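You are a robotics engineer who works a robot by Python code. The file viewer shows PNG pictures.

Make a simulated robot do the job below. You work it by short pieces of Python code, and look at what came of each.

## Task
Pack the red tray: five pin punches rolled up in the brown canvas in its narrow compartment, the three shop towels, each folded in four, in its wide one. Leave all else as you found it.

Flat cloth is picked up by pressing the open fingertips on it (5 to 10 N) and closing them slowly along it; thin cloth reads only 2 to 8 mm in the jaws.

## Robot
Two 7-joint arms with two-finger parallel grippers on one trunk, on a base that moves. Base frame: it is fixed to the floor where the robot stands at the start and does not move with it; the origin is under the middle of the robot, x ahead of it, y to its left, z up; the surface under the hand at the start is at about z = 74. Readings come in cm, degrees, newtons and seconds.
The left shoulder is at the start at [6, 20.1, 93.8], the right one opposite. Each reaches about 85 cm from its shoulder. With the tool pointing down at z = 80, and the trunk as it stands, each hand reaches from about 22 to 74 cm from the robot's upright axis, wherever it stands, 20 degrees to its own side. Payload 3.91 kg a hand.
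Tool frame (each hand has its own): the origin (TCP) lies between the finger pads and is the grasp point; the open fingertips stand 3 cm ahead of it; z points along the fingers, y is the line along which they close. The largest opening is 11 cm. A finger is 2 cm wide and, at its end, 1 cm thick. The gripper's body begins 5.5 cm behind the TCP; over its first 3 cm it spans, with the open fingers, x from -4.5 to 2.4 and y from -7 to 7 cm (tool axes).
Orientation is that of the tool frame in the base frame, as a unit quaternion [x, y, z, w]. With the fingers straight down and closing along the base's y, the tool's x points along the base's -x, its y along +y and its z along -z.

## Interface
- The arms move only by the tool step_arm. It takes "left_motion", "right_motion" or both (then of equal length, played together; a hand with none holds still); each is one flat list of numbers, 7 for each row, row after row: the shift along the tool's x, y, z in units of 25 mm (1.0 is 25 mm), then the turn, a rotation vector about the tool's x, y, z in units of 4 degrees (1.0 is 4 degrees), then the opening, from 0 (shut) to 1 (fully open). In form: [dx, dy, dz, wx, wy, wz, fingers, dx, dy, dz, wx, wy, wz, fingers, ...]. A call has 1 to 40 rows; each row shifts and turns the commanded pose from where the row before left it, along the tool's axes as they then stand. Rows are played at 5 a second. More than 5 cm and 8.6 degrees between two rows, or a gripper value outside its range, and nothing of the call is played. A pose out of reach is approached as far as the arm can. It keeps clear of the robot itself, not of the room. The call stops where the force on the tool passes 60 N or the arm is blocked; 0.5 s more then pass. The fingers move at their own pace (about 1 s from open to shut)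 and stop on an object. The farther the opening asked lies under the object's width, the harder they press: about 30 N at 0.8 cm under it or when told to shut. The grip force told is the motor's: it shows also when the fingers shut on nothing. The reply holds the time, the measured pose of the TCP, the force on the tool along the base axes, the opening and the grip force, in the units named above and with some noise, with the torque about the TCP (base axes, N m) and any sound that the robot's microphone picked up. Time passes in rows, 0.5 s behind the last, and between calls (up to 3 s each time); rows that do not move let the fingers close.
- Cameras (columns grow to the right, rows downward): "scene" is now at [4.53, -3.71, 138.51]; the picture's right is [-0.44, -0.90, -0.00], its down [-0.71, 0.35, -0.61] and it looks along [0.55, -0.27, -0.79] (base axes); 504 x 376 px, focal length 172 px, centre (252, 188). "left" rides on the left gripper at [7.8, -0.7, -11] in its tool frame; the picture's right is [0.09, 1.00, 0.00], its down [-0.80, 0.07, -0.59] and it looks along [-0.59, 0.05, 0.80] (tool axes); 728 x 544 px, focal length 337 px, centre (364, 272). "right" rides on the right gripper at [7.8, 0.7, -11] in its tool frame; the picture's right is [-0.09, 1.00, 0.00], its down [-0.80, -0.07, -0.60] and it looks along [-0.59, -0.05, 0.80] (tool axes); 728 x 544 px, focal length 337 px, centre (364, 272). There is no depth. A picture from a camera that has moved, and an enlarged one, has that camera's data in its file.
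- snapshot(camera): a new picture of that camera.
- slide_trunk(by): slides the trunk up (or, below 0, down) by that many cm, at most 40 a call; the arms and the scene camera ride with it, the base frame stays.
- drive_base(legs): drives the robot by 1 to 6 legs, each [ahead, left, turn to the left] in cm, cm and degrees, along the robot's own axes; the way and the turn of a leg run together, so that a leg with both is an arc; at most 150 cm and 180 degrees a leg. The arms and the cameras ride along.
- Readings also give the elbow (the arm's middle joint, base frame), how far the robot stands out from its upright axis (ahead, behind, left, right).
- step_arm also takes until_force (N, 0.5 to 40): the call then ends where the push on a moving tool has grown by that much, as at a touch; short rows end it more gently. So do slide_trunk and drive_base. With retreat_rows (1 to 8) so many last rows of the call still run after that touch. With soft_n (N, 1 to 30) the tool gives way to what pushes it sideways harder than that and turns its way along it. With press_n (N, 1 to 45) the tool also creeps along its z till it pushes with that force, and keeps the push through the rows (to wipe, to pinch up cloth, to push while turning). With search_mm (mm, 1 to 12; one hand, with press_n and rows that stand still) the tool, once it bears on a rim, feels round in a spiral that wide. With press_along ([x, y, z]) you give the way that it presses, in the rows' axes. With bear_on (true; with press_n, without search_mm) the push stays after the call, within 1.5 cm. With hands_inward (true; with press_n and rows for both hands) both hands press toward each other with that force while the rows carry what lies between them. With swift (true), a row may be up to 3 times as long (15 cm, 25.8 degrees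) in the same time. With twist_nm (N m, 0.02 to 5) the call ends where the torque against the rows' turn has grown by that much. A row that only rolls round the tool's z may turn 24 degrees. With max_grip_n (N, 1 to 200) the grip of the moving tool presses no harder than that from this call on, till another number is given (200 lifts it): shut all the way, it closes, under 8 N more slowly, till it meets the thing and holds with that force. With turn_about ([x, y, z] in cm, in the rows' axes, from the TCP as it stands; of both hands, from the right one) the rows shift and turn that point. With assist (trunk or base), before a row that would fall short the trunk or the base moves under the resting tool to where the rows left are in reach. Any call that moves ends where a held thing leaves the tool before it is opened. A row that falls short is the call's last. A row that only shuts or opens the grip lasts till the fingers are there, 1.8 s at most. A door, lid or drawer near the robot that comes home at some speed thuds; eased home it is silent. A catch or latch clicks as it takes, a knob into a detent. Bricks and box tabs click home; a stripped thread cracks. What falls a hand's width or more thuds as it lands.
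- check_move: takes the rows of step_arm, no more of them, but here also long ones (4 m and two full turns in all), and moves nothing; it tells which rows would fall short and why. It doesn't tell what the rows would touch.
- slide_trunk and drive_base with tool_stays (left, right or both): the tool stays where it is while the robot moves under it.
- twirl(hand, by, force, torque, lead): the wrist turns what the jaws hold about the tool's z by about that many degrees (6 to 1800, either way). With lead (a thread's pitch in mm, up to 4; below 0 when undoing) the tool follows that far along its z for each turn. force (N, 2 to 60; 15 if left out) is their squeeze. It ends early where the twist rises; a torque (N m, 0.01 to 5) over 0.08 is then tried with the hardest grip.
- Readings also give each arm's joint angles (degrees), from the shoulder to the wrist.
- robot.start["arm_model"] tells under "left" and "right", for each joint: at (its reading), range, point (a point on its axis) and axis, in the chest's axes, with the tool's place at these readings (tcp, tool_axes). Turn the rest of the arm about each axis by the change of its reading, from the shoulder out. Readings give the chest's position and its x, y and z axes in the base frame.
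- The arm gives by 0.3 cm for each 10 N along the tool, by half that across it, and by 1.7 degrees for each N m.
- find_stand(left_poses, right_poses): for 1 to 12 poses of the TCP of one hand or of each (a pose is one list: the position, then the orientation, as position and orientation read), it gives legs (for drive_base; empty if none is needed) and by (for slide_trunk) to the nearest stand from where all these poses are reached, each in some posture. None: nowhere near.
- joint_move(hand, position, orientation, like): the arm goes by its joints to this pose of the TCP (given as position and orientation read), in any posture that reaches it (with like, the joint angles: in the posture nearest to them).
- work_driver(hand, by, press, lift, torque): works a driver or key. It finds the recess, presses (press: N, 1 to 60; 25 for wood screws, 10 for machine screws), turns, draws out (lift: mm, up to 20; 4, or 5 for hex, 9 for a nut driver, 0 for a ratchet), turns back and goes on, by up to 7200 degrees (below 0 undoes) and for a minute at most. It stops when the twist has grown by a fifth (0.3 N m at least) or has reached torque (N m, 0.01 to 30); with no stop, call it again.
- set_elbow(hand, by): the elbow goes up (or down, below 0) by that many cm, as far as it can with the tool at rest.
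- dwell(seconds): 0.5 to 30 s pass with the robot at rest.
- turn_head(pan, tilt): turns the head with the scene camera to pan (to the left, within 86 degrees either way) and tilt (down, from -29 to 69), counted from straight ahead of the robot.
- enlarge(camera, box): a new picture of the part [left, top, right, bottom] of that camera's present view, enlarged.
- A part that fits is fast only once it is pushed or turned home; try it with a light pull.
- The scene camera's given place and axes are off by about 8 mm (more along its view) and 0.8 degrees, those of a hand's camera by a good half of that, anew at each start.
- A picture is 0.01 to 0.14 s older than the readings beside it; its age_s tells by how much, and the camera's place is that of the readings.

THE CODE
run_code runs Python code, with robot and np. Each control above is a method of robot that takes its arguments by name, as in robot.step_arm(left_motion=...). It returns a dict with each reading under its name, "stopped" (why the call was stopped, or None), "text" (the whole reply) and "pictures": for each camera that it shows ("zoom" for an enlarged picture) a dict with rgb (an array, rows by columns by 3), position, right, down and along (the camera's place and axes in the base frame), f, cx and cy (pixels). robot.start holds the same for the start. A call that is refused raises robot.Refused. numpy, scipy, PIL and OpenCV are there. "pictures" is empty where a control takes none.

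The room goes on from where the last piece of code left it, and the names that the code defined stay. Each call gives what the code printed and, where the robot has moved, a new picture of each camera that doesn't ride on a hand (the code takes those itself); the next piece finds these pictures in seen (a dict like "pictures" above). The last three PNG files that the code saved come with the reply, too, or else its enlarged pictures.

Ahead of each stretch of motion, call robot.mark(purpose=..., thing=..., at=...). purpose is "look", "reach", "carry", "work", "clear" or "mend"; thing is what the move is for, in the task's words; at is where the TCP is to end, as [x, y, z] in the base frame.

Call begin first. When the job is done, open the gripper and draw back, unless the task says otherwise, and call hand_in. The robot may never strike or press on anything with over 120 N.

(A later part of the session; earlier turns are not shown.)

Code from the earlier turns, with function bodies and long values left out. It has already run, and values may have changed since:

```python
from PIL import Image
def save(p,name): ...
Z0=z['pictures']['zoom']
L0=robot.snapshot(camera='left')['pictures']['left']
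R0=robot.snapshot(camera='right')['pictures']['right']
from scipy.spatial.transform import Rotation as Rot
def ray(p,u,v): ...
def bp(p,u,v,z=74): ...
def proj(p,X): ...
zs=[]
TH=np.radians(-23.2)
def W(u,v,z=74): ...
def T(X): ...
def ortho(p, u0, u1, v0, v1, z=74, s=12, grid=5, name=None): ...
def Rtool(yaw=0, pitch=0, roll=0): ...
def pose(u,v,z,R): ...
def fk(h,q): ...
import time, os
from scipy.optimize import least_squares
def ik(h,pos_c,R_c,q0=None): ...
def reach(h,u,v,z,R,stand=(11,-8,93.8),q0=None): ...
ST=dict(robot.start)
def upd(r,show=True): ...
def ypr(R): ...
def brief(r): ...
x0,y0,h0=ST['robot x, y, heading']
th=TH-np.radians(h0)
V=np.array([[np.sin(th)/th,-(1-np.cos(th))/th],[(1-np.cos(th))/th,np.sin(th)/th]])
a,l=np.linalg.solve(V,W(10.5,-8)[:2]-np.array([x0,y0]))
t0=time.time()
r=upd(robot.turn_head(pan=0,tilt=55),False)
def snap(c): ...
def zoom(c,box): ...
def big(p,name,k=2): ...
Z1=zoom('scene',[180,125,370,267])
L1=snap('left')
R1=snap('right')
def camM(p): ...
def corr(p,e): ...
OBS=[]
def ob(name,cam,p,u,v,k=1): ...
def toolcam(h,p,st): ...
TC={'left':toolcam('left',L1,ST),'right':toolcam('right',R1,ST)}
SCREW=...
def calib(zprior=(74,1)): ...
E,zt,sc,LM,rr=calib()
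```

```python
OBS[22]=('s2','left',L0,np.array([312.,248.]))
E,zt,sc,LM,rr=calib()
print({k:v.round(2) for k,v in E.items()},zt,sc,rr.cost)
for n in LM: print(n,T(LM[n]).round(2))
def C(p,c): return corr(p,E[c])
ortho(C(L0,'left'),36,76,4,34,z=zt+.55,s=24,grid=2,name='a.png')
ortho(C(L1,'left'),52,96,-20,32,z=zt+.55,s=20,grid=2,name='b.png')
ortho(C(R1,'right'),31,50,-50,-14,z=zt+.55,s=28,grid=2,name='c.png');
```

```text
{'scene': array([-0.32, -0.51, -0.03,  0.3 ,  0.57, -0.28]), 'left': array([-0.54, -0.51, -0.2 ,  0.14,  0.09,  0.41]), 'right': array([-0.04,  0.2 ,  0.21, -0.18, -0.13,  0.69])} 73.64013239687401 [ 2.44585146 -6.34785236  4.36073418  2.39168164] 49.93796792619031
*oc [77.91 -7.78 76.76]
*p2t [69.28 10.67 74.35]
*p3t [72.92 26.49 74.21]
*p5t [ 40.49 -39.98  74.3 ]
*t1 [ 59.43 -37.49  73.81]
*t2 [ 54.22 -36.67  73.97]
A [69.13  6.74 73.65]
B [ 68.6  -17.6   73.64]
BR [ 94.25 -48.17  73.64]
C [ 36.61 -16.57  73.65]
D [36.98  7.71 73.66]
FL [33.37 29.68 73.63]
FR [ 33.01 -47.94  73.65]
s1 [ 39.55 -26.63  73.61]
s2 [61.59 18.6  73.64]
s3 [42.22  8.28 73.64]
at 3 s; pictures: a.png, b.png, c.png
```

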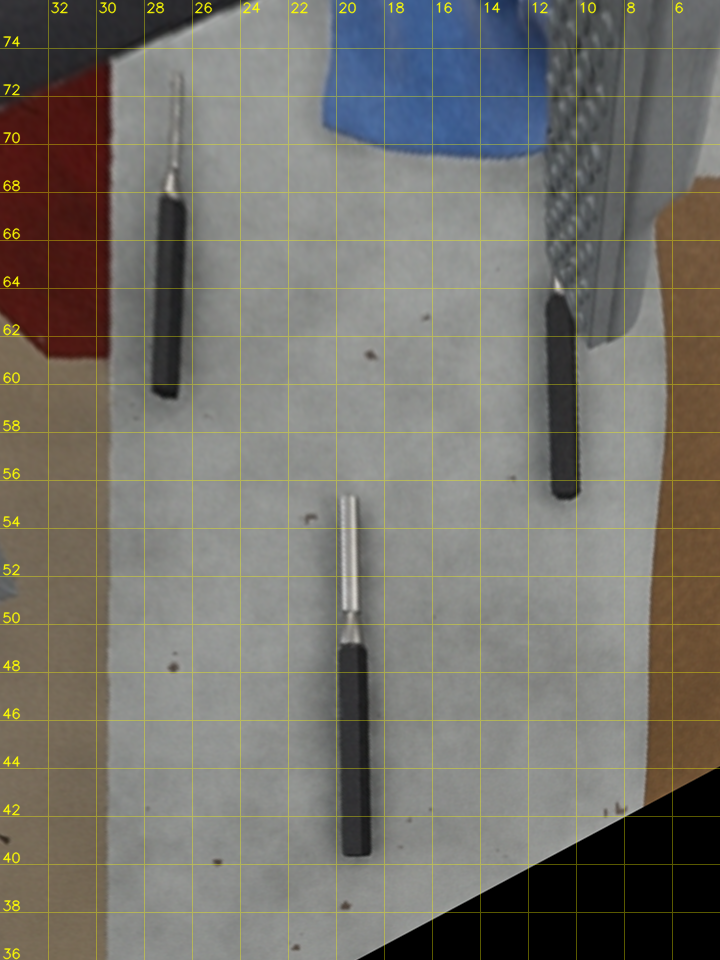

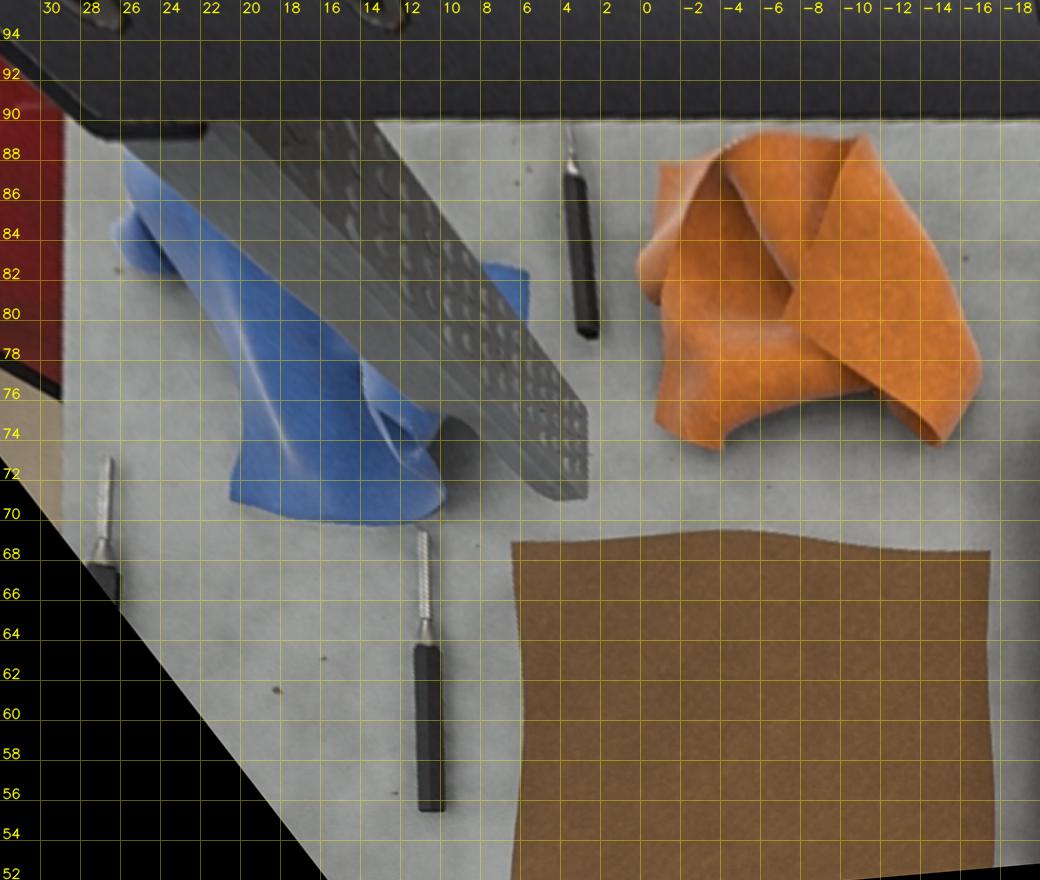

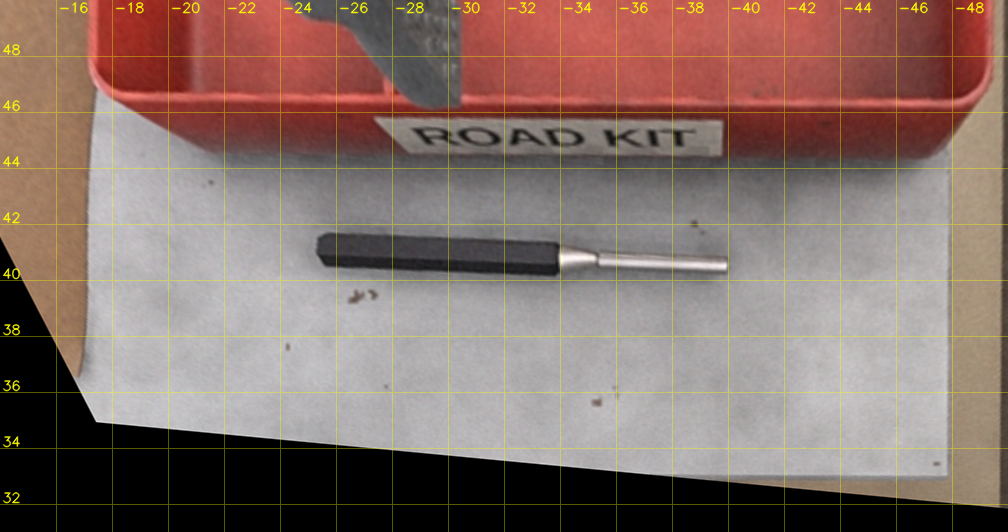

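```python
from scipy.spatial.transform import Slerp
from scipy.ndimage import gaussian_filter1d
def tri(*a):
    A=np.zeros((3,3));b=np.zeros(3);rs=[]
    for p,u,v in a:
        d=ray(p,u,v);M=np.eye(3)-np.outer(d,d);A+=M;b+=M@np.array(p['position']);rs.append((M,np.array(p['position'])))
    X=np.linalg.solve(A,b);return T(X).round(2),round(max(np.linalg.norm(M@(X-o)) for M,o in rs),2)
print(tri((C(Z1,'scene'),336,248),(C(R0,'right'),183,167)),tri((C(Z1,'scene'),309,97),(C(L1,'left'),289/1.5,392/1.5)))
def cur(h): return T(ST[h+'_position']),Rot.from_quat(ST[h+'_orientation'])
OPEN={'left':11.,'right':11.}
def traj(h,wps,v=4.,w=8.,blend=.6,ease=1.5,start=None,n=None):
    """wps: (uvz,R or None,open cm or None[,speed cm/row]); returns list of (uvz,R,open)"""
    p0,R0_=cur(h) if start is None else start[:2];o0=OPEN[h] if start is None else start[2]
    P=[np.array(p0,float)];Rs=[R0_];O=[o0];t=[0.]
    for wp in wps:
        p=np.array(wp[0],float) if wp[0] is not None else P[-1];R=wp[1] if wp[1] is not None else Rs[-1];o=wp[2] if wp[2] is not None else O[-1]
        vv=wp[3] if len(wp)>3 else v
        d=max(np.linalg.norm(p-P[-1])/vv,np.degrees((Rs[-1].inv()*R).magnitude())/w,abs(o-O[-1])/2.2,1e-3)
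        P.append(p);Rs.append(R);O.append(o);t.append(t[-1]+d)
    t=np.array(t);Tt=t[-1];dt=.05;pad=int(4*blend/dt)+2
    ts=np.linspace(0,Tt,max(int(Tt/dt),2)+1)
    Q=Slerp(t,Rot.concatenate(Rs))(np.clip(ts,0,Tt)).as_quat()
    for i in range(1,len(Q)):
        if Q[i]@Q[i-1]<0: Q[i]*=-1
    D=np.c_[np.array([np.interp(ts,t,np.array(P)[:,k]) for k in range(3)]).T,Q]
    if blend>0 and len(wps)>1:
        k=min(pad,len(D)-1);Dp=np.r_[2*D[0]-D[k:0:-1],D,2*D[-1]-D[-2:-k-2:-1]]
        D2=gaussian_filter1d(Dp,blend/dt,axis=0,mode='nearest')[k:-k];a=np.linspace(0,1,len(D))[:,None]
        D=D2+(1-a)*(D[0]-D2[0])+a*(D[-1]-D2[-1])
    N=n or int(np.ceil(Tt+ease));e=min(ease,N/2.)
    tt=np.arange(1,N+1.);s=np.where(tt<e,tt**2/(2*e),np.where(tt>N-e,N-e-(N-tt)**2/(2*e),tt-e/2))/(N-e)*Tt if e>0 else tt/N*Tt
    out=[]
    for x in s:
        d=np.array([np.interp(x,ts,D[:,k]) for k in range(7)]);out.append((d[:3],Rot.from_quat(d[3:]),float(np.interp(x,t,O))))
    return out
def rows(h,tr):
    p,R=cur(h);p=W(*p);out=[]
    for q,R2,o in tr:
        q=W(*q);out+=list(R.inv().apply(q-p)/2.5)+list(np.degrees((R.inv()*R2).as_rotvec())/4)+[float(np.clip(o/11,0,1))];p,R=q,R2
    return [float(x) for x in out]
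def hold(h,n,o=None,last=None):
    p,R=cur(h) if last is None else last[:2];o=(OPEN[h] if last is None else last[2]) if o is None else o
    return [(p,R,o)]*n
def pack(L,R):
    if L and R:
        n=max(len(L),len(R));L=L+[L[-1]]*(n-len(L));R=R+[R[-1]]*(n-len(R))
    return L,R
def chk(L=None,R=None):
    L,R=pack(L,R);kw={}
    if L: kw['left_motion']=rows('left',L)
    if R: kw['right_motion']=rows('right',R)
    print(len(L or R),'rows:',robot.check_move(**kw)['text'])
def go(L=None,R=None,show=True,**kw):
    L,R=pack(L,R);n=len(L or R)
    for i in range(0,n,40):
        k=dict(kw)
        if L: k['left_motion']=rows('left',L[i:i+40])
        if R: k['right_motion']=rows('right',R[i:i+40])
        r=upd(robot.step_arm(**k),show and i+40>=n)
        if L: OPEN['left']=L[i:i+40][-1][2]
        if R: OPEN['right']=R[i:i+40][-1][2]
        if r['stopped']:
            if not(show and i+40>=n): brief(r)
            break
    return r
def mark(p,thing,uvz): robot.mark(purpose=p,thing=thing,at=[float(x) for x in W(*uvz)])
def hs(c): return C(snap(c),c)
def sz(box): return C(zoom('scene',box),'scene')
tl=traj('left',[((61,6,86),Rtool(1.4),5),((60.4,10.57,80),None,3.6)])
tr_=traj('right',[((40.8,-31.5,85),Rtool(80),3),((40.8,-30.4,80),Rtool(87.8),2.6)])
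chk(tl,tr_)
```

```text
(array([ 43.11, -27.95,  81.38]), np.float64(0.05)) (array([ 75.76, -30.  ,  76.93]), np.float64(0.04))
13 rows: every row is in reach
at 3 s; pictures: scene
```

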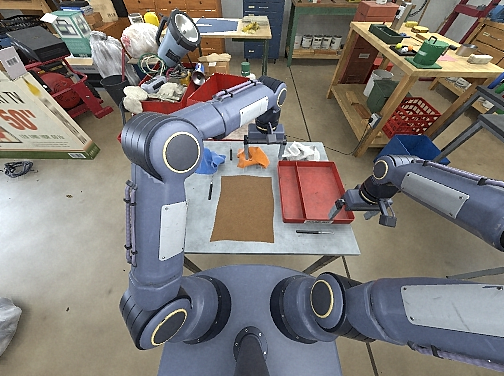

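```python
mark('reach','pin punches',(60.4,10.57,76.8))
t0=time.time();go(tl,tr_);print(time.time()-t0)
L2=hs('left');R2=hs('right')
a=ortho(L2,52,72,2,20,z=zt+.55,s=28,grid=2);b=ortho(R2,32,52,-42,-22,z=zt+.55,s=28,grid=2)
Image.fromarray(np.hstack([a,b])).save('a.png');Image.fromarray(np.hstack([L2['rgb'],R2['rgb']])).save('b.png')
```

```text
t=6.9 stop=None
 left: uvz=[60.41 10.63 80.02] z=[-0.  0. -1.] y=[-0.02  1.    0.  ] F=[-0.1  0.1  0. ] w=3.56 g=0.0 q=[-13, 38, -11, 95, -17, 51, 17]
 right: uvz=[ 40.75 -30.4   80.07] z=[ 0. -0. -1.] y=[-1.    0.04 -0.  ] F=[-0.2  0.5  0.1] w=2.68 g=0.1 q=[3, 11, 3, 135, -34, 39, -59] 
  ["left joints allow a turn about the tool's z of: [220.0, -210.0]", "right joints allow a turn about the tool's z of: [330.0, -120.0]"] chest z 93.76
2.2227096557617188
at 7 s; pictures: scene, a.png, b.png
```

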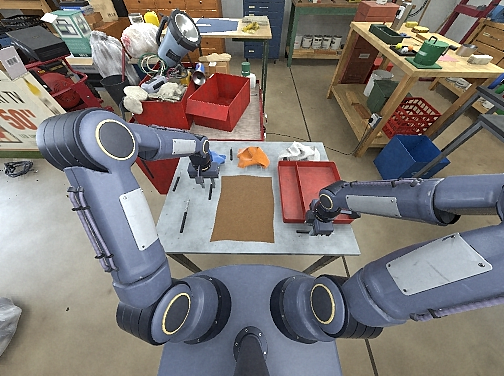

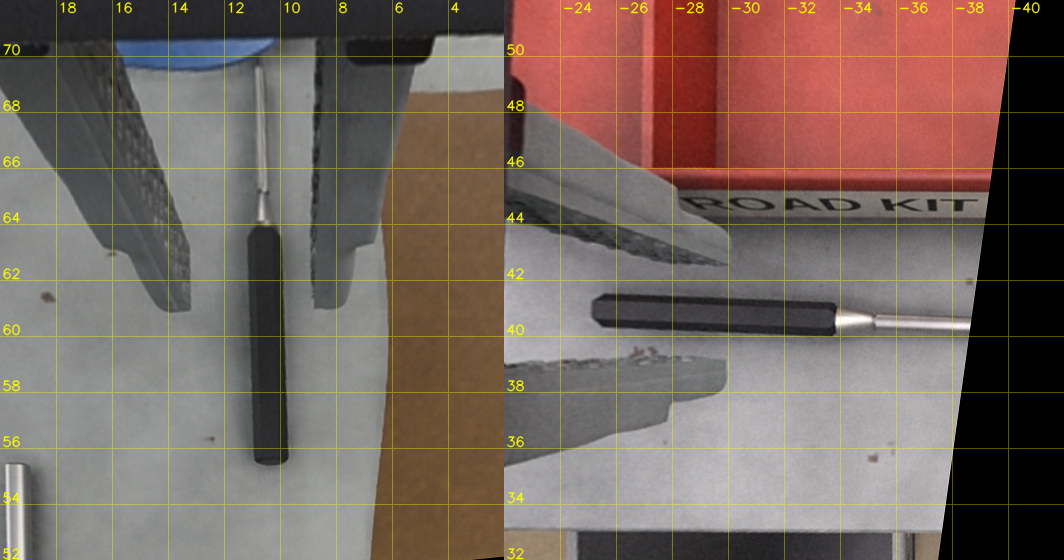

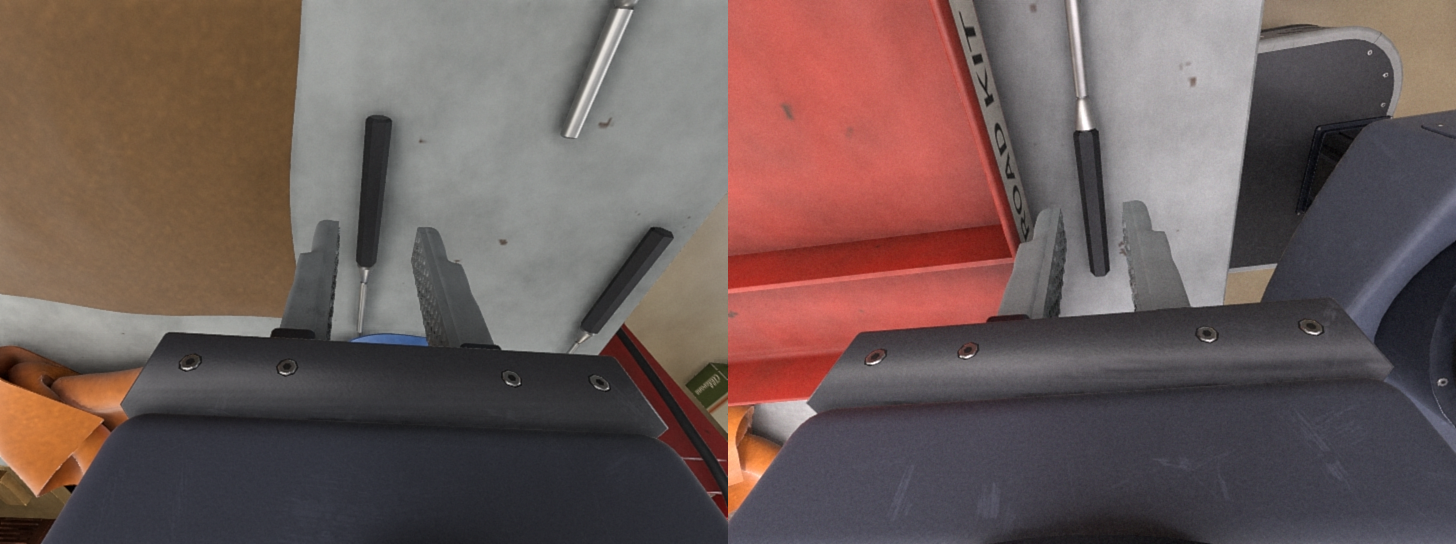

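```python
tl=traj('left',[((60.4,10.55,77.4),None,None,1.),((60.4,10.55,76.2),None,None,.25)],blend=0,ease=0)
tr_=traj('right',[((40.8,-30.4,77.4),None,None,1.),((40.8,-30.4,76.2),None,None,.25)],blend=0,ease=0)
r=go(tl,tr_,until_force=3)
print(r['text'])
```

```text
t=9.2 stop=stopped in row 7 (right hand): the force on the tool changed by as much as was asked; the commanded pose now lies on the row's line, as far along as the tool got
 left: uvz=[60.35 10.58 76.99] z=[-0.  0. -1.] y=[-0.02  1.    0.  ] F=[ 0.1  0.4 -0.2] w=3.56 g=0.1 q=[-12, 41, -11, 96, -18, 46, 17]
 right: uvz=[ 40.77 -30.37  77.  ] z=[-0. -0. -1.] y=[-1.    0.04  0.  ] F=[0.4 0.3 1.8] w=2.68 g=0.0 q=[3, 17, 1, 137, -41, 32, -54] 
  ["left joints allow a turn about the tool's z of: [220.0, -210.0]", "right joints allow a turn about the tool's z of: [330.0, -130.0]", "stopped in row 7 (right hand): the force on the tool changed by as much as was asked; the commanded pose now lies on the row's line, as far along as the tool got"] chest z 93.75
clock: 9.2
left_position: [59.64, -14.05, 76.99]
left_orientation: [0.192, 0.981, 0.001, -0.001]
left_contact_force: [0.2, 0.3, -0.2]
left_ft_torque: [-0.05, 0.02, -0.01]
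left_gripper_width: 3.56
left_grip_force: 0.1
left_joint angles: [-12.0, 41.3, -11.3, 95.7, -17.7, 46.2, 17.0]
left_elbow: [42.0, 0.2, 119.2]
right_position: [25.51, -43.98, 77.0]
right_orientation: [-0.534, 0.846, 0.0, -0.001]
right_contact_force: [0.5, 0.1, 1.8]
right_ft_torque: [0.0, 0.02, -0.02]
right_gripper_width: 2.68
right_grip_force: 0.0
right_joint angles: [2.9, 16.9, 0.6, 136.6, -40.8, 32.1, -53.9]
right_elbow: [9.0, -46.8, 124.0]
left joints allow a turn about the tool's z of: [220.0, -210.0]
right joints allow a turn about the tool's z of: [330.0, -130.0]
trunk travel left (down, up): [-38.2, 20.8]
robot x, y, heading: [6.76, -11.63, -23.1]
stands out: [55.0, 29.0, 30.0, 38.0]
chest position: [7.0, -11.55, 93.75]
chest axes: [[0.9202, -0.3913, -0.0017], [0.3913, 0.9202, 0.0001], [0.0015, -0.0008, 1.0]]
head pan, tilt: [0.1, 55.0]
stopped in row 7 (right hand): the force on the tool changed by as much as was asked; the commanded pose now lies on the row's line, as far along as the tool got
at 9 s; pictures: scene
```

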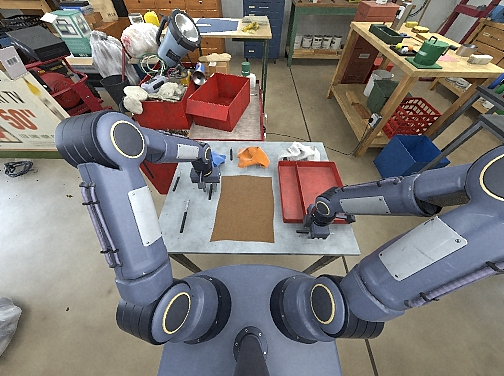

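```python
ZT=74.0
E,zt,sc,LM,rr=calib((74.0,.05));print({k:v.round(2) for k,v in E.items()},zt)
def up(h,dz,o,n=1):
    p,R=cur(h);return [(p+[0,0,dz],R,o)]*n
go(up('left',.12,2.0)+up('left',.12,0,2),up('right',.15,2.0)+up('right',.15,0,2),max_grip_n=25)
YC=-1.8
mark('carry','pin punches',(57.2,-4.3,77.3))
tl=traj('left',[((60.4,10.6,82),None,0),((60.6,14,84),Rtool(-70),0)])
tr_=traj('right',[((40.8,-30.4,84),None,0),((46,-16,84),Rtool(90+YC),0),((57.2,-4.3,81),None,0),((57.2,-4.3,78.5),None,0,2)])
chk(tl,tr_)
```

```text
{'scene': array([-0.32, -0.66, -0.26,  0.32,  0.58, -0.28]), 'left': array([-0.55, -0.34, -0.47,  0.13,  0.1 ,  0.4 ]), 'right': array([-0.04,  0.36, -0.05, -0.22, -0.11,  0.69])} 73.98887283213519
t=10.7 stop=None
 left: uvz=[60.33 10.53 77.11] z=[-0.  0. -1.] y=[-0.02  1.    0.  ] F=[0.3 0.7 0.1] w=1.12 g=24.2 q=[-12, 41, -11, 96, -18, 46, 17]
 right: uvz=[ 40.76 -30.43  77.17] z=[-0. -0. -1.] y=[-1.    0.04  0.  ] F=[-0.2  0.1 -0.1] w=1.12 g=24.1 q=[3, 17, 1, 136, -40, 33, -55] 
  ["left joints allow a turn about the tool's z of: [220.0, -210.0]", "right joints allow a turn about the tool's z of: [330.0, -130.0]"] chest z 93.75
13 rows: every row is in reach
at 11 s; pictures: scene
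```

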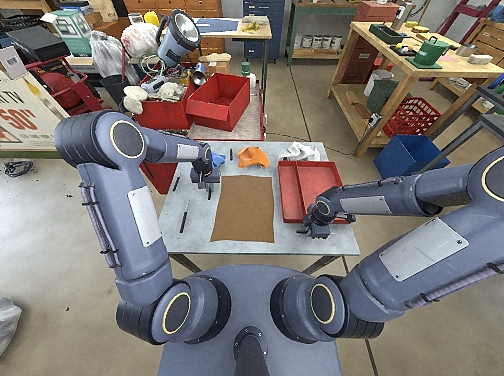

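```python
go(tl,tr_,show=False)
r=go(None,traj('right',[((57.2,-4.3,77.6),None,0,.6),((57.2,-4.3,77.0),None,0,.25)],blend=0,ease=0),until_force=2.5)
R3=hs('right');L3=hs('left');Image.fromarray(np.hstack([L3['rgb'],R3['rgb']])).save('b.png')
```

```text
t=12.1 stop=stopped in row 5 (left hand): the held thing left the tool; the commanded pose is now the measured one
 left: uvz=[60.44 11.46 82.45] z=[ 0.  0. -1.] y=[0.26 0.97 0.  ] F=[-0.3  0.5  0.2] w=0.0 g=23.8 q=[-10, 35, -7, 94, -20, 55, 1]
 right: uvz=[ 42.76 -24.64  84.01] z=[ 0.  0. -1.] y=[-1.    0.04 -0.  ] F=[-0.2  0.3 -0.8] w=1.12 g=24.8 q=[-5, 12, 10, 129, -29, 49, -51] 
  ["left joints allow a turn about the tool's z of: [200.0, -230.0]", "right joints allow a turn about the tool's z of: [230.0, -130.0]", 'stopped in row 5 (left hand): the held thing left the tool; the commanded pose is now the measured one'] chest z 93.76
t=16.9 stop=stopped in row 18 (right hand): the force on the tool changed by as much as was asked; the commanded pose now lies on the row's line, as far along as the tool got
 left: uvz=[60.45 11.47 82.42] z=[ 0.  0. -1.] y=[0.26 0.97 0.  ] F=[-0.3  0.2  0. ] w=0.0 g=23.0 q=[-10, 35, -7, 94, -20, 55, 2]
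 right: uvz=[ 48.08 -17.08  81.62] z=[ 0.  0. -1.] y=[-1.    0.04 -0.  ] F=[-0.   0.1 -0.8] w=1.12 g=24.5 q=[-14, 28, 11, 117, -32, 48, -39] 
  ["right joints allow a turn about the tool's z of: [300.0, -160.0]", "stopped in row 18 (right hand): the force on the tool changed by as much as was asked; the commanded pose now lies on the row's line, as far along as the tool got"] chest z 93.76
at 17 s; pictures: scene, b.png
```

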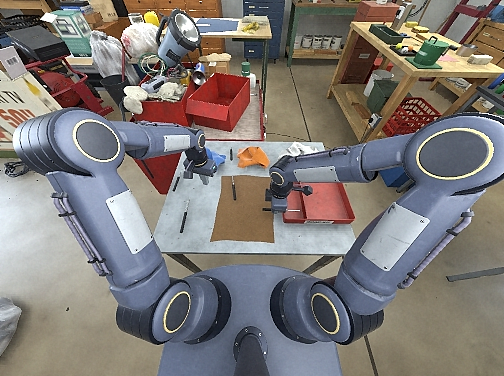

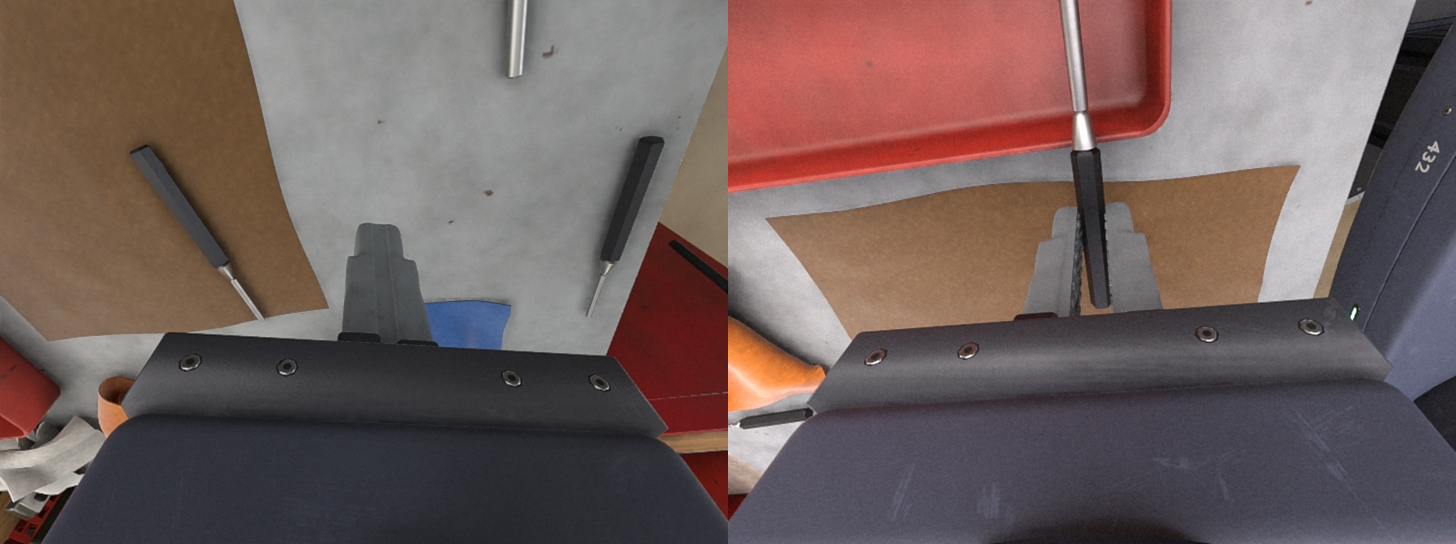

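```python
_go=go
class Stop(Exception): pass
def go(L=None,R=None,show=True,**kw):
    r=_go(L,R,show,**kw)
    if r['stopped'] and not('until_force' in kw and 'as much as was asked' in r['stopped']): raise Stop(r['stopped'])
    return r
Z2=sz([200,135,370,262]);big(Z2,'z.png')
ortho(L3,50,74,-10,14,z=ZT+.75,s=28,grid=2,name='a.png')
for z in(77,77.5,78,78.5,79): print(z,T(bp(C(Z1,'scene'),926/2,497/2,z)).round(2),T(bp(C(R1,'right'),402/1.5,330/1.5,z)).round(2),'|',T(bp(C(Z1,'scene'),551/2,490/2,z)).round(2),T(bp(C(R1,'right'),969/1.5,284/1.5,z)).round(2),T(bp(R3,1165-728,118,z)).round(2))
big(zoom('right',[300,80,440,320]),'c.png',1)
```

```text
77 [ 45.42 -48.48  77.  ] [ 45.56 -48.2   77.  ] | [ 45.79 -20.7   77.  ] [ 45.81 -19.65  77.  ] [ 44.36 -20.79  77.  ]
77.5 [ 45.19 -48.15  77.5 ] [ 45.31 -48.02  77.5 ] | [ 45.55 -20.59  77.5 ] [ 45.56 -20.07  77.5 ] [ 44.45 -20.91  77.5 ]
78 [ 44.95 -47.82  78.  ] [ 45.06 -47.84  78.  ] | [ 45.31 -20.49  78.  ] [ 45.31 -20.5   78.  ] [ 44.53 -21.03  78.  ]
78.5 [ 44.72 -47.49  78.5 ] [ 44.82 -47.66  78.5 ] | [ 45.07 -20.38  78.5 ] [ 45.05 -20.92  78.5 ] [ 44.62 -21.16  78.5 ]
79 [ 44.48 -47.16  79.  ] [ 44.57 -47.48  79.  ] | [ 44.83 -20.27  79.  ] [ 44.8  -21.35  79.  ] [ 44.71 -21.28  79.  ]
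at 17 s; pictures: z.png, a.png, c.png
```

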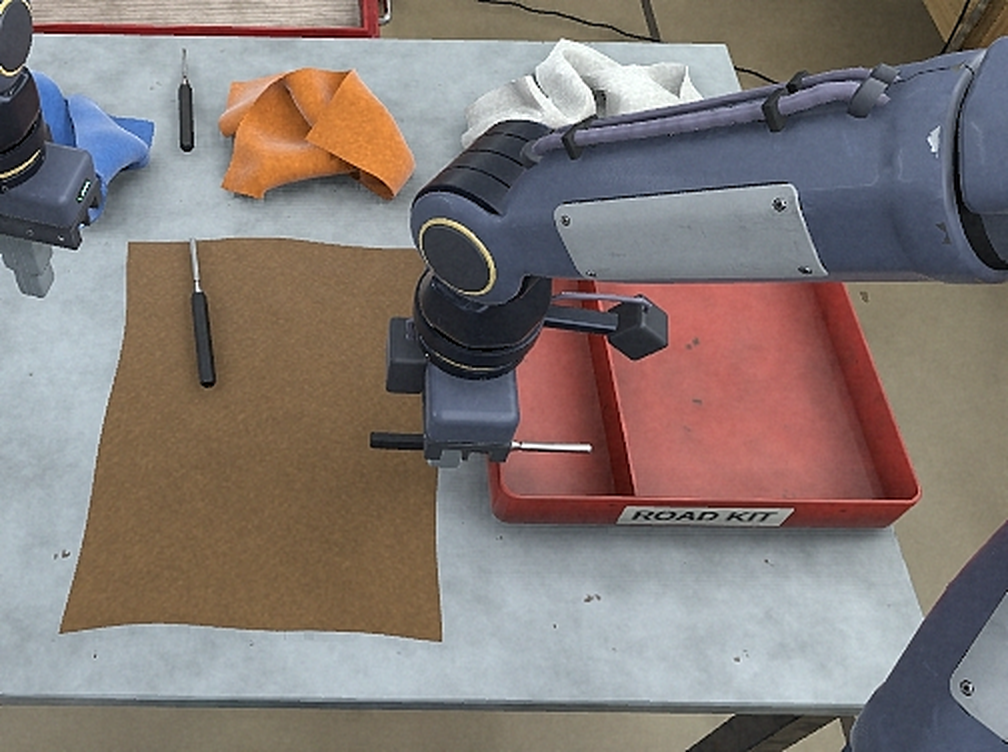

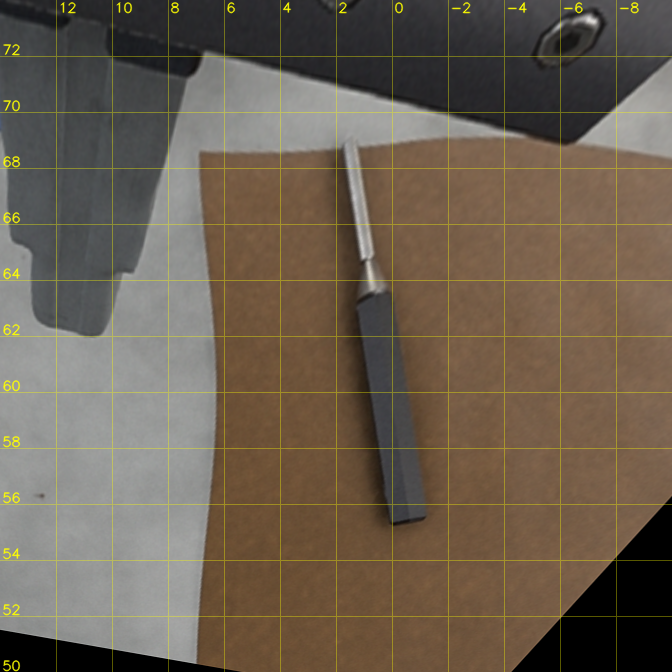

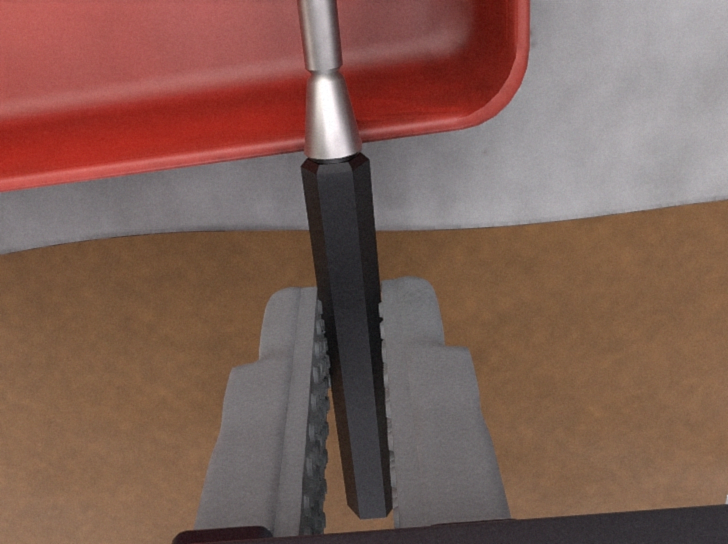

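```python
mark('mend','pin punch that slipped',(60.35,0.2,77.2))
go(traj('left',[((60.35,1.5,81.5),Rtool(8.2),2.6),((60.35,0.2,80),None,None),((60.35,0.2,77.8),None,None,1.5)]),show=False)
r=go(traj('left',[((60.35,0.2,76.8),None,None,.25)],blend=0,ease=0),until_force=3)
L4=hs('left');big(zoom('left',[280,80,460,330]),'c.png',1)
```

```text
t=20.4 stop=stopped in row 5 (left hand): the force on the tool changed by as much as was asked; the commanded pose now lies on the row's line, as far along as the tool got
 left: uvz=[60.34  0.15 77.12] z=[-0.  0. -1.] y=[-0.14  0.99  0.  ] F=[ 0.3 -0.1 -0.4] w=2.6 g=0.1 q=[-24, 48, -11, 92, -15, 48, 35]
 right: uvz=[ 48.08 -17.1   81.62] z=[ 0.  0. -1.] y=[-1.    0.04 -0.  ] F=[ 0.   0.2 -0.6] w=1.12 g=24.6 q=[-14, 28, 11, 117, -32, 48, -39] 
  ["left joints allow a turn about the tool's z of: [240.0, -190.0]", "stopped in row 5 (left hand): the force on the tool changed by as much as was asked; the commanded pose now lies on the row's line, as far along as the tool got"] chest z 93.75
at 20 s; pictures: scene, c.png
```

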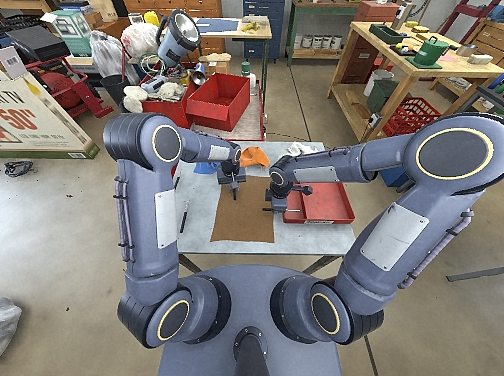

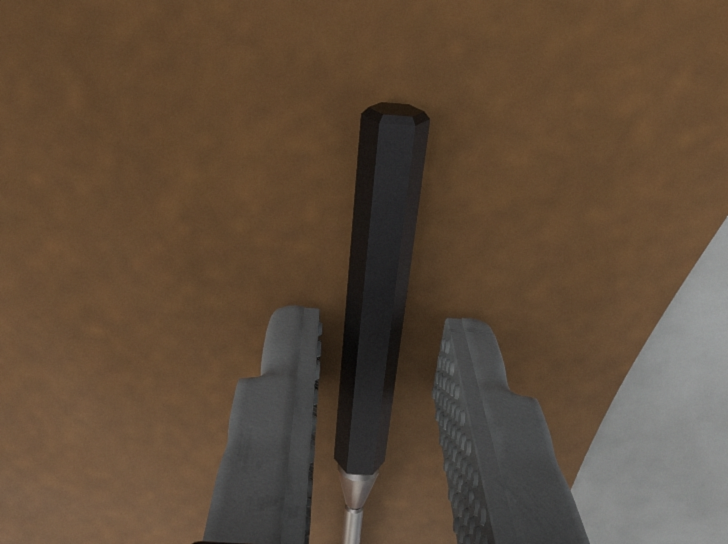

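```python
go(up('left',0,0,3),max_grip_n=14)
mark('carry','pin punches',(59.9,-4.3,77.2))
go(traj('left',[((60.3,0,78.8),None,0,1.5),((59.9,-4.3,78.8),Rtool(-90+YC),0),((59.9,-4.3,77.25),None,0,1)]))
big(zoom('left',[280,0,460,330]),'c.png',1)
```

```text
t=22.2 stop=None
 left: uvz=[60.39  0.24 77.12] z=[-0.  0. -1.] y=[-0.14  0.99  0.  ] F=[-0.5 -0.1 -0.1] w=1.16 g=12.1 q=[-24, 48, -11, 92, -15, 48, 35]
 right: uvz=[ 48.08 -17.1   81.62] z=[ 0.  0. -1.] y=[-1.    0.04 -0.  ] F=[ 0.   0.2 -0.8] w=1.12 g=24.4 q=[-14, 28, 11, 117, -32, 48, -39] 
  ["left joints allow a turn about the tool's z of: [240.0, -190.0]"] chest z 93.76
t=25.9 stop=None
 left: uvz=[59.89 -4.37 77.24] z=[ 0.  0. -1.] y=[ 1.   -0.03  0.  ] F=[-0.   0.1 -0.9] w=1.16 g=12.1 q=[-14, 51, 12, 89, -35, 54, -46]
 right: uvz=[ 48.08 -17.1   81.62] z=[ 0.  0. -1.] y=[-1.    0.04 -0.  ] F=[ 0.1  0.3 -0.9] w=1.12 g=24.8 q=[-14, 28, 11, 117, -32, 48, -39] 
  ["left joints allow a turn about the tool's z of: [140.0, -280.0]"] chest z 93.76
at 26 s; pictures: scene, c.png
```

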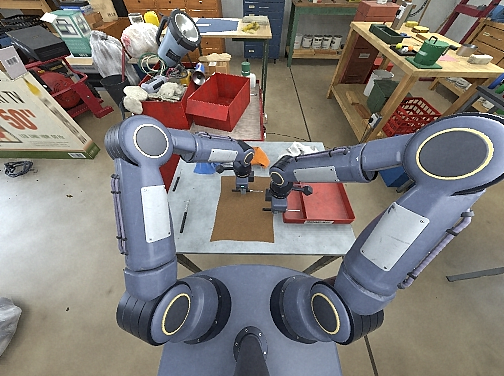

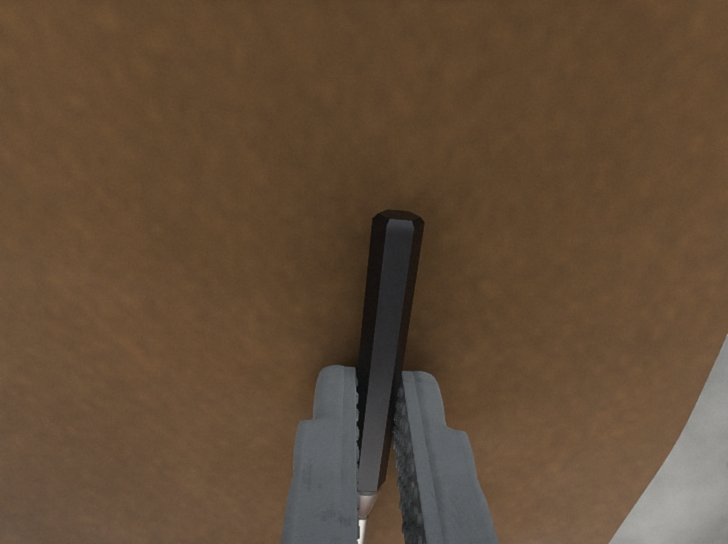

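```python
mark('clear','pin punches',(59.9,-4.3,81))
go(up('left',-.07,2.2,3),show=False)
mark('carry','pin punches',(57.2,-4.3,77.35))
tl=traj('left',[((59.9,-4.3,81),None,2.4,3),((52,14,83),Rtool(-35),3),((45.8,19.27,81),Rtool(1.3),3),((45.8,19.27,77.6),None,3,1.5)])
tr_=hold('right',4)+traj('right',[((55,-7,81.5),Rtool(90+YC),0),((57.2,-4.3,80),None,0),((57.2,-4.3,77.35),None,0,1)],v=3)
chk(tl,tr_)
go(tl,tr_)
a=zoom('left',[280,40,460,330]);b=zoom('right',[280,40,460,330]);Image.fromarray(np.hstack([a['rgb'],b['rgb']])).save('b.png')
```

```text
17 rows: every row is in reach
t=31.6 stop=None
 left: uvz=[45.92 19.35 77.45] z=[ 0.01 -0.01 -1.  ] y=[-0.02  1.   -0.01] F=[ 0.  -0.3  0.2] w=3.04 g=0.1 q=[-2, 20, -14, 125, -27, 34, 12]
 right: uvz=[57.17 -4.21 77.38] z=[-0. -0. -1.] y=[-1.    0.03  0.  ] F=[ 0.3  0.  -1. ] w=1.12 g=24.0 q=[-23, 54, 11, 88, -33, 54, -34] 
  ["left joints allow a turn about the tool's z of: [210.0, -240.0]", "right joints allow a turn about the tool's z of: [270.0, -150.0]"] chest z 93.76
at 32 s; pictures: scene, b.png
```

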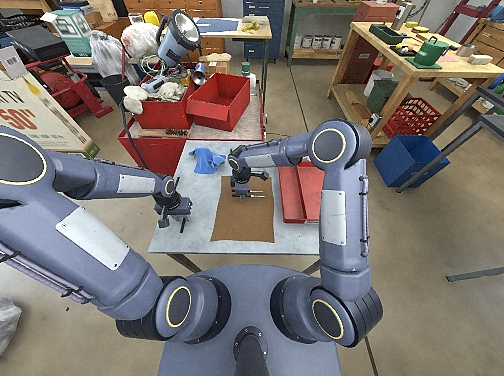

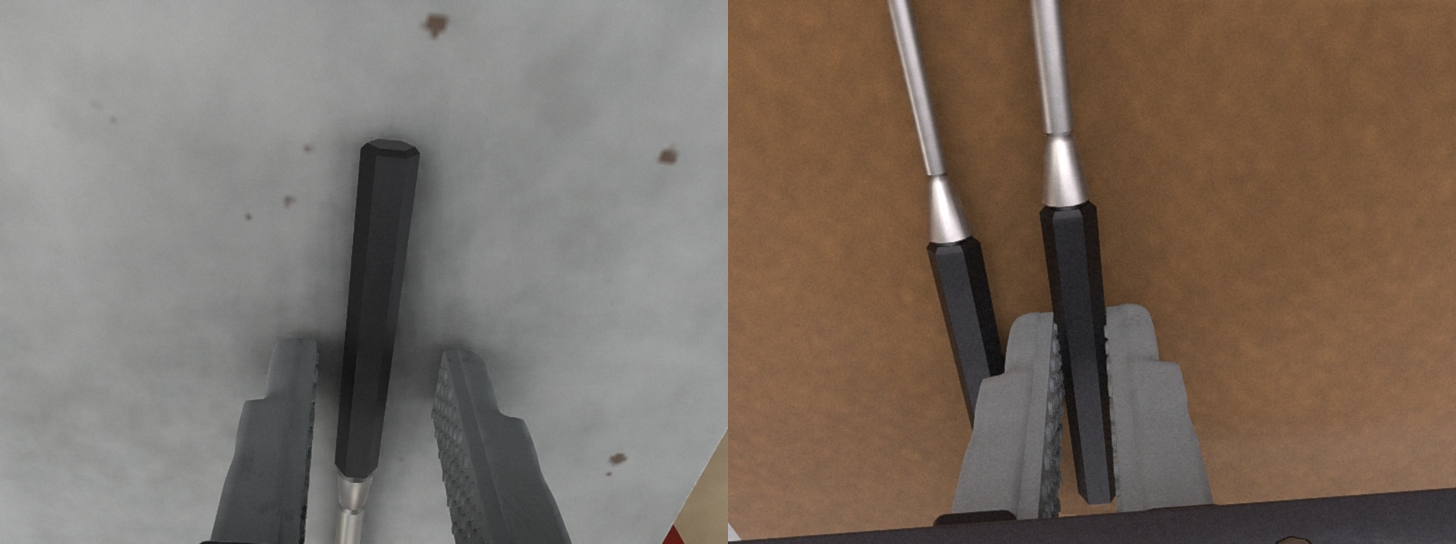

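```python
mark('reach','pin punches',(45.8,19.17,77.03))
tl=[(np.array([45.8,19.17,77.15]),Rtool(1.3),2.6),(np.array([45.8,19.17,77.03]),Rtool(1.3),2.0)];tl+=[(tl[-1][0],tl[-1][1],0)]*3
tr_=up('right',-.1,1.75,3);tr_+=[(tr_[-1][0]+[0,0,.8],tr_[-1][1],1.75),(tr_[-1][0]+[0,0,2.5],tr_[-1][1],1.75)]
go(tl,tr_,max_grip_n=14)
mark('carry','pin punches',(58.55,-4.4,78.35))
tl=traj('left',[((45.8,19.17,79.5),None,0,2),((57,0,80.5),Rtool(-90+YC),0),((58.55,-4.4,80),None,0,3),((58.55,-4.4,78.35),None,0,1)])
tr_=traj('right',[((58,-8,84),None,2),((62,-23,87),None,5)])
go(tl,tr_)
L5=hs('left');big(zoom('left',[280,40,460,330]),'c.png',1)
```

```text
t=35.2 stop=None
 left: uvz=[45.75 19.18 77.04] z=[ 0. -0. -1.] y=[-0.03  1.   -0.  ] F=[ 0.1  0.  -0.4] w=1.16 g=12.8 q=[-2, 21, -14, 126, -28, 34, 14]
 right: uvz=[57.23 -4.34 79.77] z=[-0. -0. -1.] y=[-1.    0.03  0.  ] F=[-0.1  0.5 -0.2] w=1.72 g=0.0 q=[-23, 51, 12, 87, -32, 58, -36] 
  ["left joints allow a turn about the tool's z of: [210.0, -240.0]", "right joints allow a turn about the tool's z of: [270.0, -150.0]"] chest z 93.76
t=39.9 stop=None
 left: uvz=[58.53 -4.48 78.25] z=[-0.    0.01 -1.  ] y=[ 1.   -0.03 -0.  ] F=[ 0.2  0.1 -1.1] w=1.16 g=13.1 q=[-14, 48, 13, 92, -35, 55, -44]
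 right: uvz=[ 61.99 -22.9   87.01] z=[-0.  0. -1.] y=[-1.    0.03  0.  ] F=[-0.   0.3  0.2] w=5.04 g=0.1 q=[-4, 35, 12, 87, -29, 66, -61] 
  ["left joints allow a turn about the tool's z of: [140.0, -280.0]", "right joints allow a turn about the tool's z of: [300.0, -130.0]"] chest z 93.76
at 40 s; pictures: scene, c.png
```

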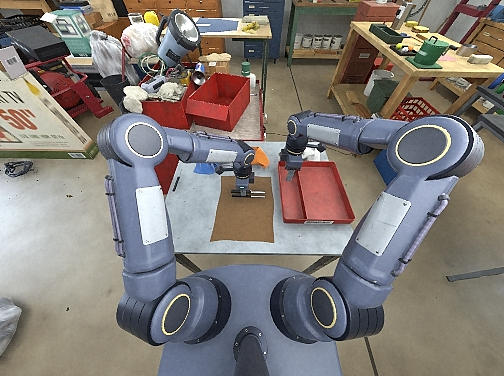

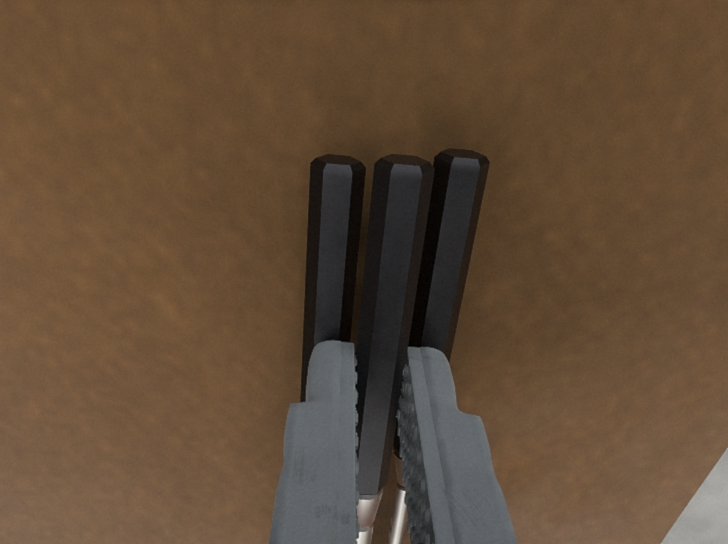

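```python
L3c=C(dict(L3),'left') # not used: L3 already corrected with the older fit
b_=T(bp(L3,651,141,74.55));t_=T(bp(L3,589,317,74.55));print(b_,t_)
mark('clear','pin punches',(58.55,-4.4,81))
go(up('left',0,1.9,3),show=False)
mark('reach','pin punches',(64.4,26.9,77.05))
go(traj('left',[((58.55,-4.4,81),None,2,2.5),((63,20,82),Rtool(-20),3),((64.4,26.9,80.5),Rtool(-2.5),3),((64.4,26.9,78),None,3,1.2)]))
L6=hs('left');ortho(L6,54,76,18,34,z=ZT+.55,s=28,grid=2,name='a.png');big(sz([210,165,290,225]),'z.png',1.5)
```

```text
[59.85176522 26.97894401 74.55      ] [73.20823853 26.52543616 74.55      ]
t=44.6 stop=None
 left: uvz=[64.29 27.05 77.93] z=[-0. -0. -1.] y=[ 0.04  1.   -0.  ] F=[ 0.2 -0.1 -0.1] w=2.88 g=0.3 q=[9, 41, -8, 80, -17, 55, -9]
 right: uvz=[ 61.94 -22.89  86.98] z=[-0.  0. -1.] y=[-1.    0.03  0.  ] F=[-0.   0.1  0.3] w=5.04 g=0.0 q=[-4, 35, 12, 87, -29, 66, -61] 
  ["left joints allow a turn about the tool's z of: [180.0, -230.0]"] chest z 93.76
at 45 s; pictures: scene, a.png, z.png
```

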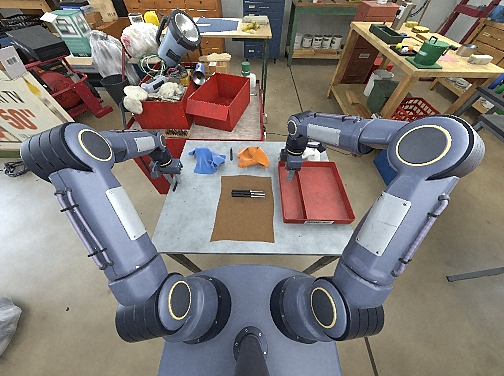

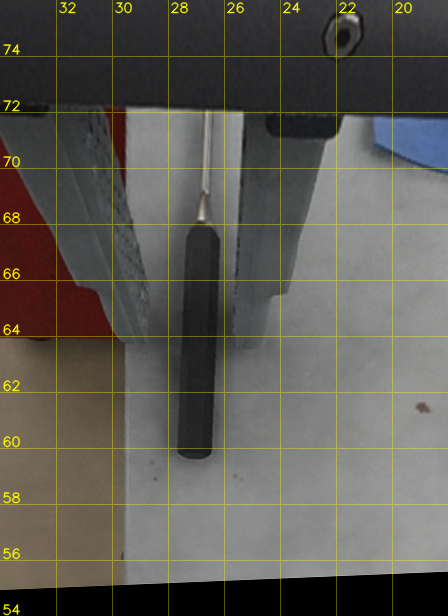

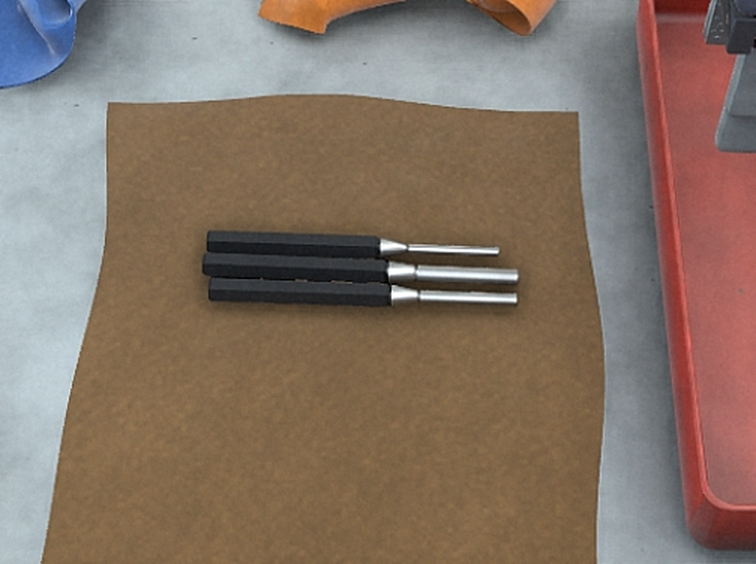

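```python
Rg=Rtool(-2.2)
tl=[(np.array([64.4,26.93,77.35]),Rg,2.6),(np.array([64.4,26.92,77.05]),Rg,2.0)];tl+=[(tl[-1][0],Rg,0)]*3
go(tl,max_grip_n=14)
mark('carry','pin punches',(59.25,-4.3,78.35))
go(traj('left',[((64,26.9,79.5),None,0,2),((59.3,0,80.8),Rtool(-90+YC),0),((59.25,-4.3,80.3),None,0,3),((59.25,-4.3,78.45),None,0,1)]))
big(zoom('left',[280,40,460,330]),'c.png',1)
```

```text
t=46.4 stop=None
 left: uvz=[64.42 26.93 77.03] z=[-0.  0. -1.] y=[0.04 1.   0.  ] F=[-0.3  0.4 -0.1] w=1.16 g=12.7 q=[9, 42, -8, 80, -17, 54, -8]
 right: uvz=[ 61.95 -22.9   86.98] z=[-0.  0. -1.] y=[-1.    0.03  0.  ] F=[-0.1  0.3  0.3] w=5.04 g=0.0 q=[-4, 35, 12, 87, -29, 66, -61] 
  ["left joints allow a turn about the tool's z of: [190.0, -230.0]"] chest z 93.76
t=50.4 stop=None
 left: uvz=[59.32 -4.41 78.38] z=[-0.  0. -1.] y=[ 1.   -0.03 -0.  ] F=[-0.1  0.2 -1.4] w=1.16 g=13.2 q=[-14, 49, 13, 90, -35, 56, -45]
 right: uvz=[ 61.94 -22.95  86.97] z=[-0.  0. -1.] y=[-1.    0.03  0.  ] F=[0.1 0.1 0.2] w=5.04 g=0.0 q=[-4, 35, 12, 87, -29, 66, -61] 
  ["left joints allow a turn about the tool's z of: [140.0, -280.0]"] chest z 93.72
at 50 s; pictures: scene, c.png
```

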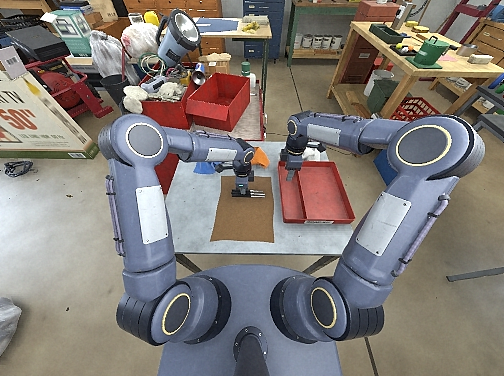

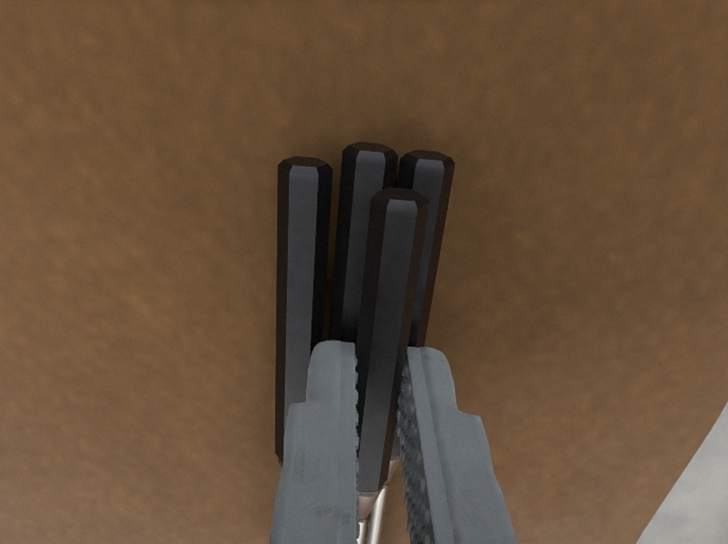

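```python
L1c=C(L1,'left');b_=T(bp(L1c,710/1.5,436/1.5,74.55));t_=T(bp(L1c,692/1.5,516/1.5,74.55));print(b_,t_)
mark('clear','pin punches',(59.3,-4.4,81))
go(up('left',-.1,1.9,3),show=False)
mark('reach','pin punches',(83.0,2.9,77.1))
Rg=Rtool(4.6,14)
tl=traj('left',[((59.3,-4.4,81.5),None,2,2.5),((78,2.5,85),Rtool(-5,12),2.5),((82,2.85,82),Rg,2.5),((82.7,2.9,79.3),None,2.5,1.2)])
chk(tl);go(tl)
L7=hs('left');ortho(L7,74,94,-6,12,z=ZT+.55,s=28,grid=2,name='a.png');big(sz([210,165,290,225]),'z.png',1.5)
```

```text
[79.32173065  2.5557973  74.55      ] [89.10667357  3.59245374 74.55      ]
18 rows: every row is in reach
t=55.2 stop=None
 left: uvz=[82.7   2.96 79.41] z=[ 0.24  0.02 -0.97] y=[-0.08  1.   -0.  ] F=[-0.   0.5  0.3] w=2.44 g=0.0 q=[-12, 71, -7, 37, -19, 63, 20]
 right: uvz=[ 61.94 -22.95  86.97] z=[-0.  0. -1.] y=[-1.    0.03  0.  ] F=[0.2 0.1 0.2] w=5.04 g=0.0 q=[-4, 35, 12, 87, -29, 66, -61] 
  ["left joints allow a turn about the tool's z of: [200.0, -160.0]"] chest z 93.72
at 55 s; pictures: scene, a.png, z.png
```

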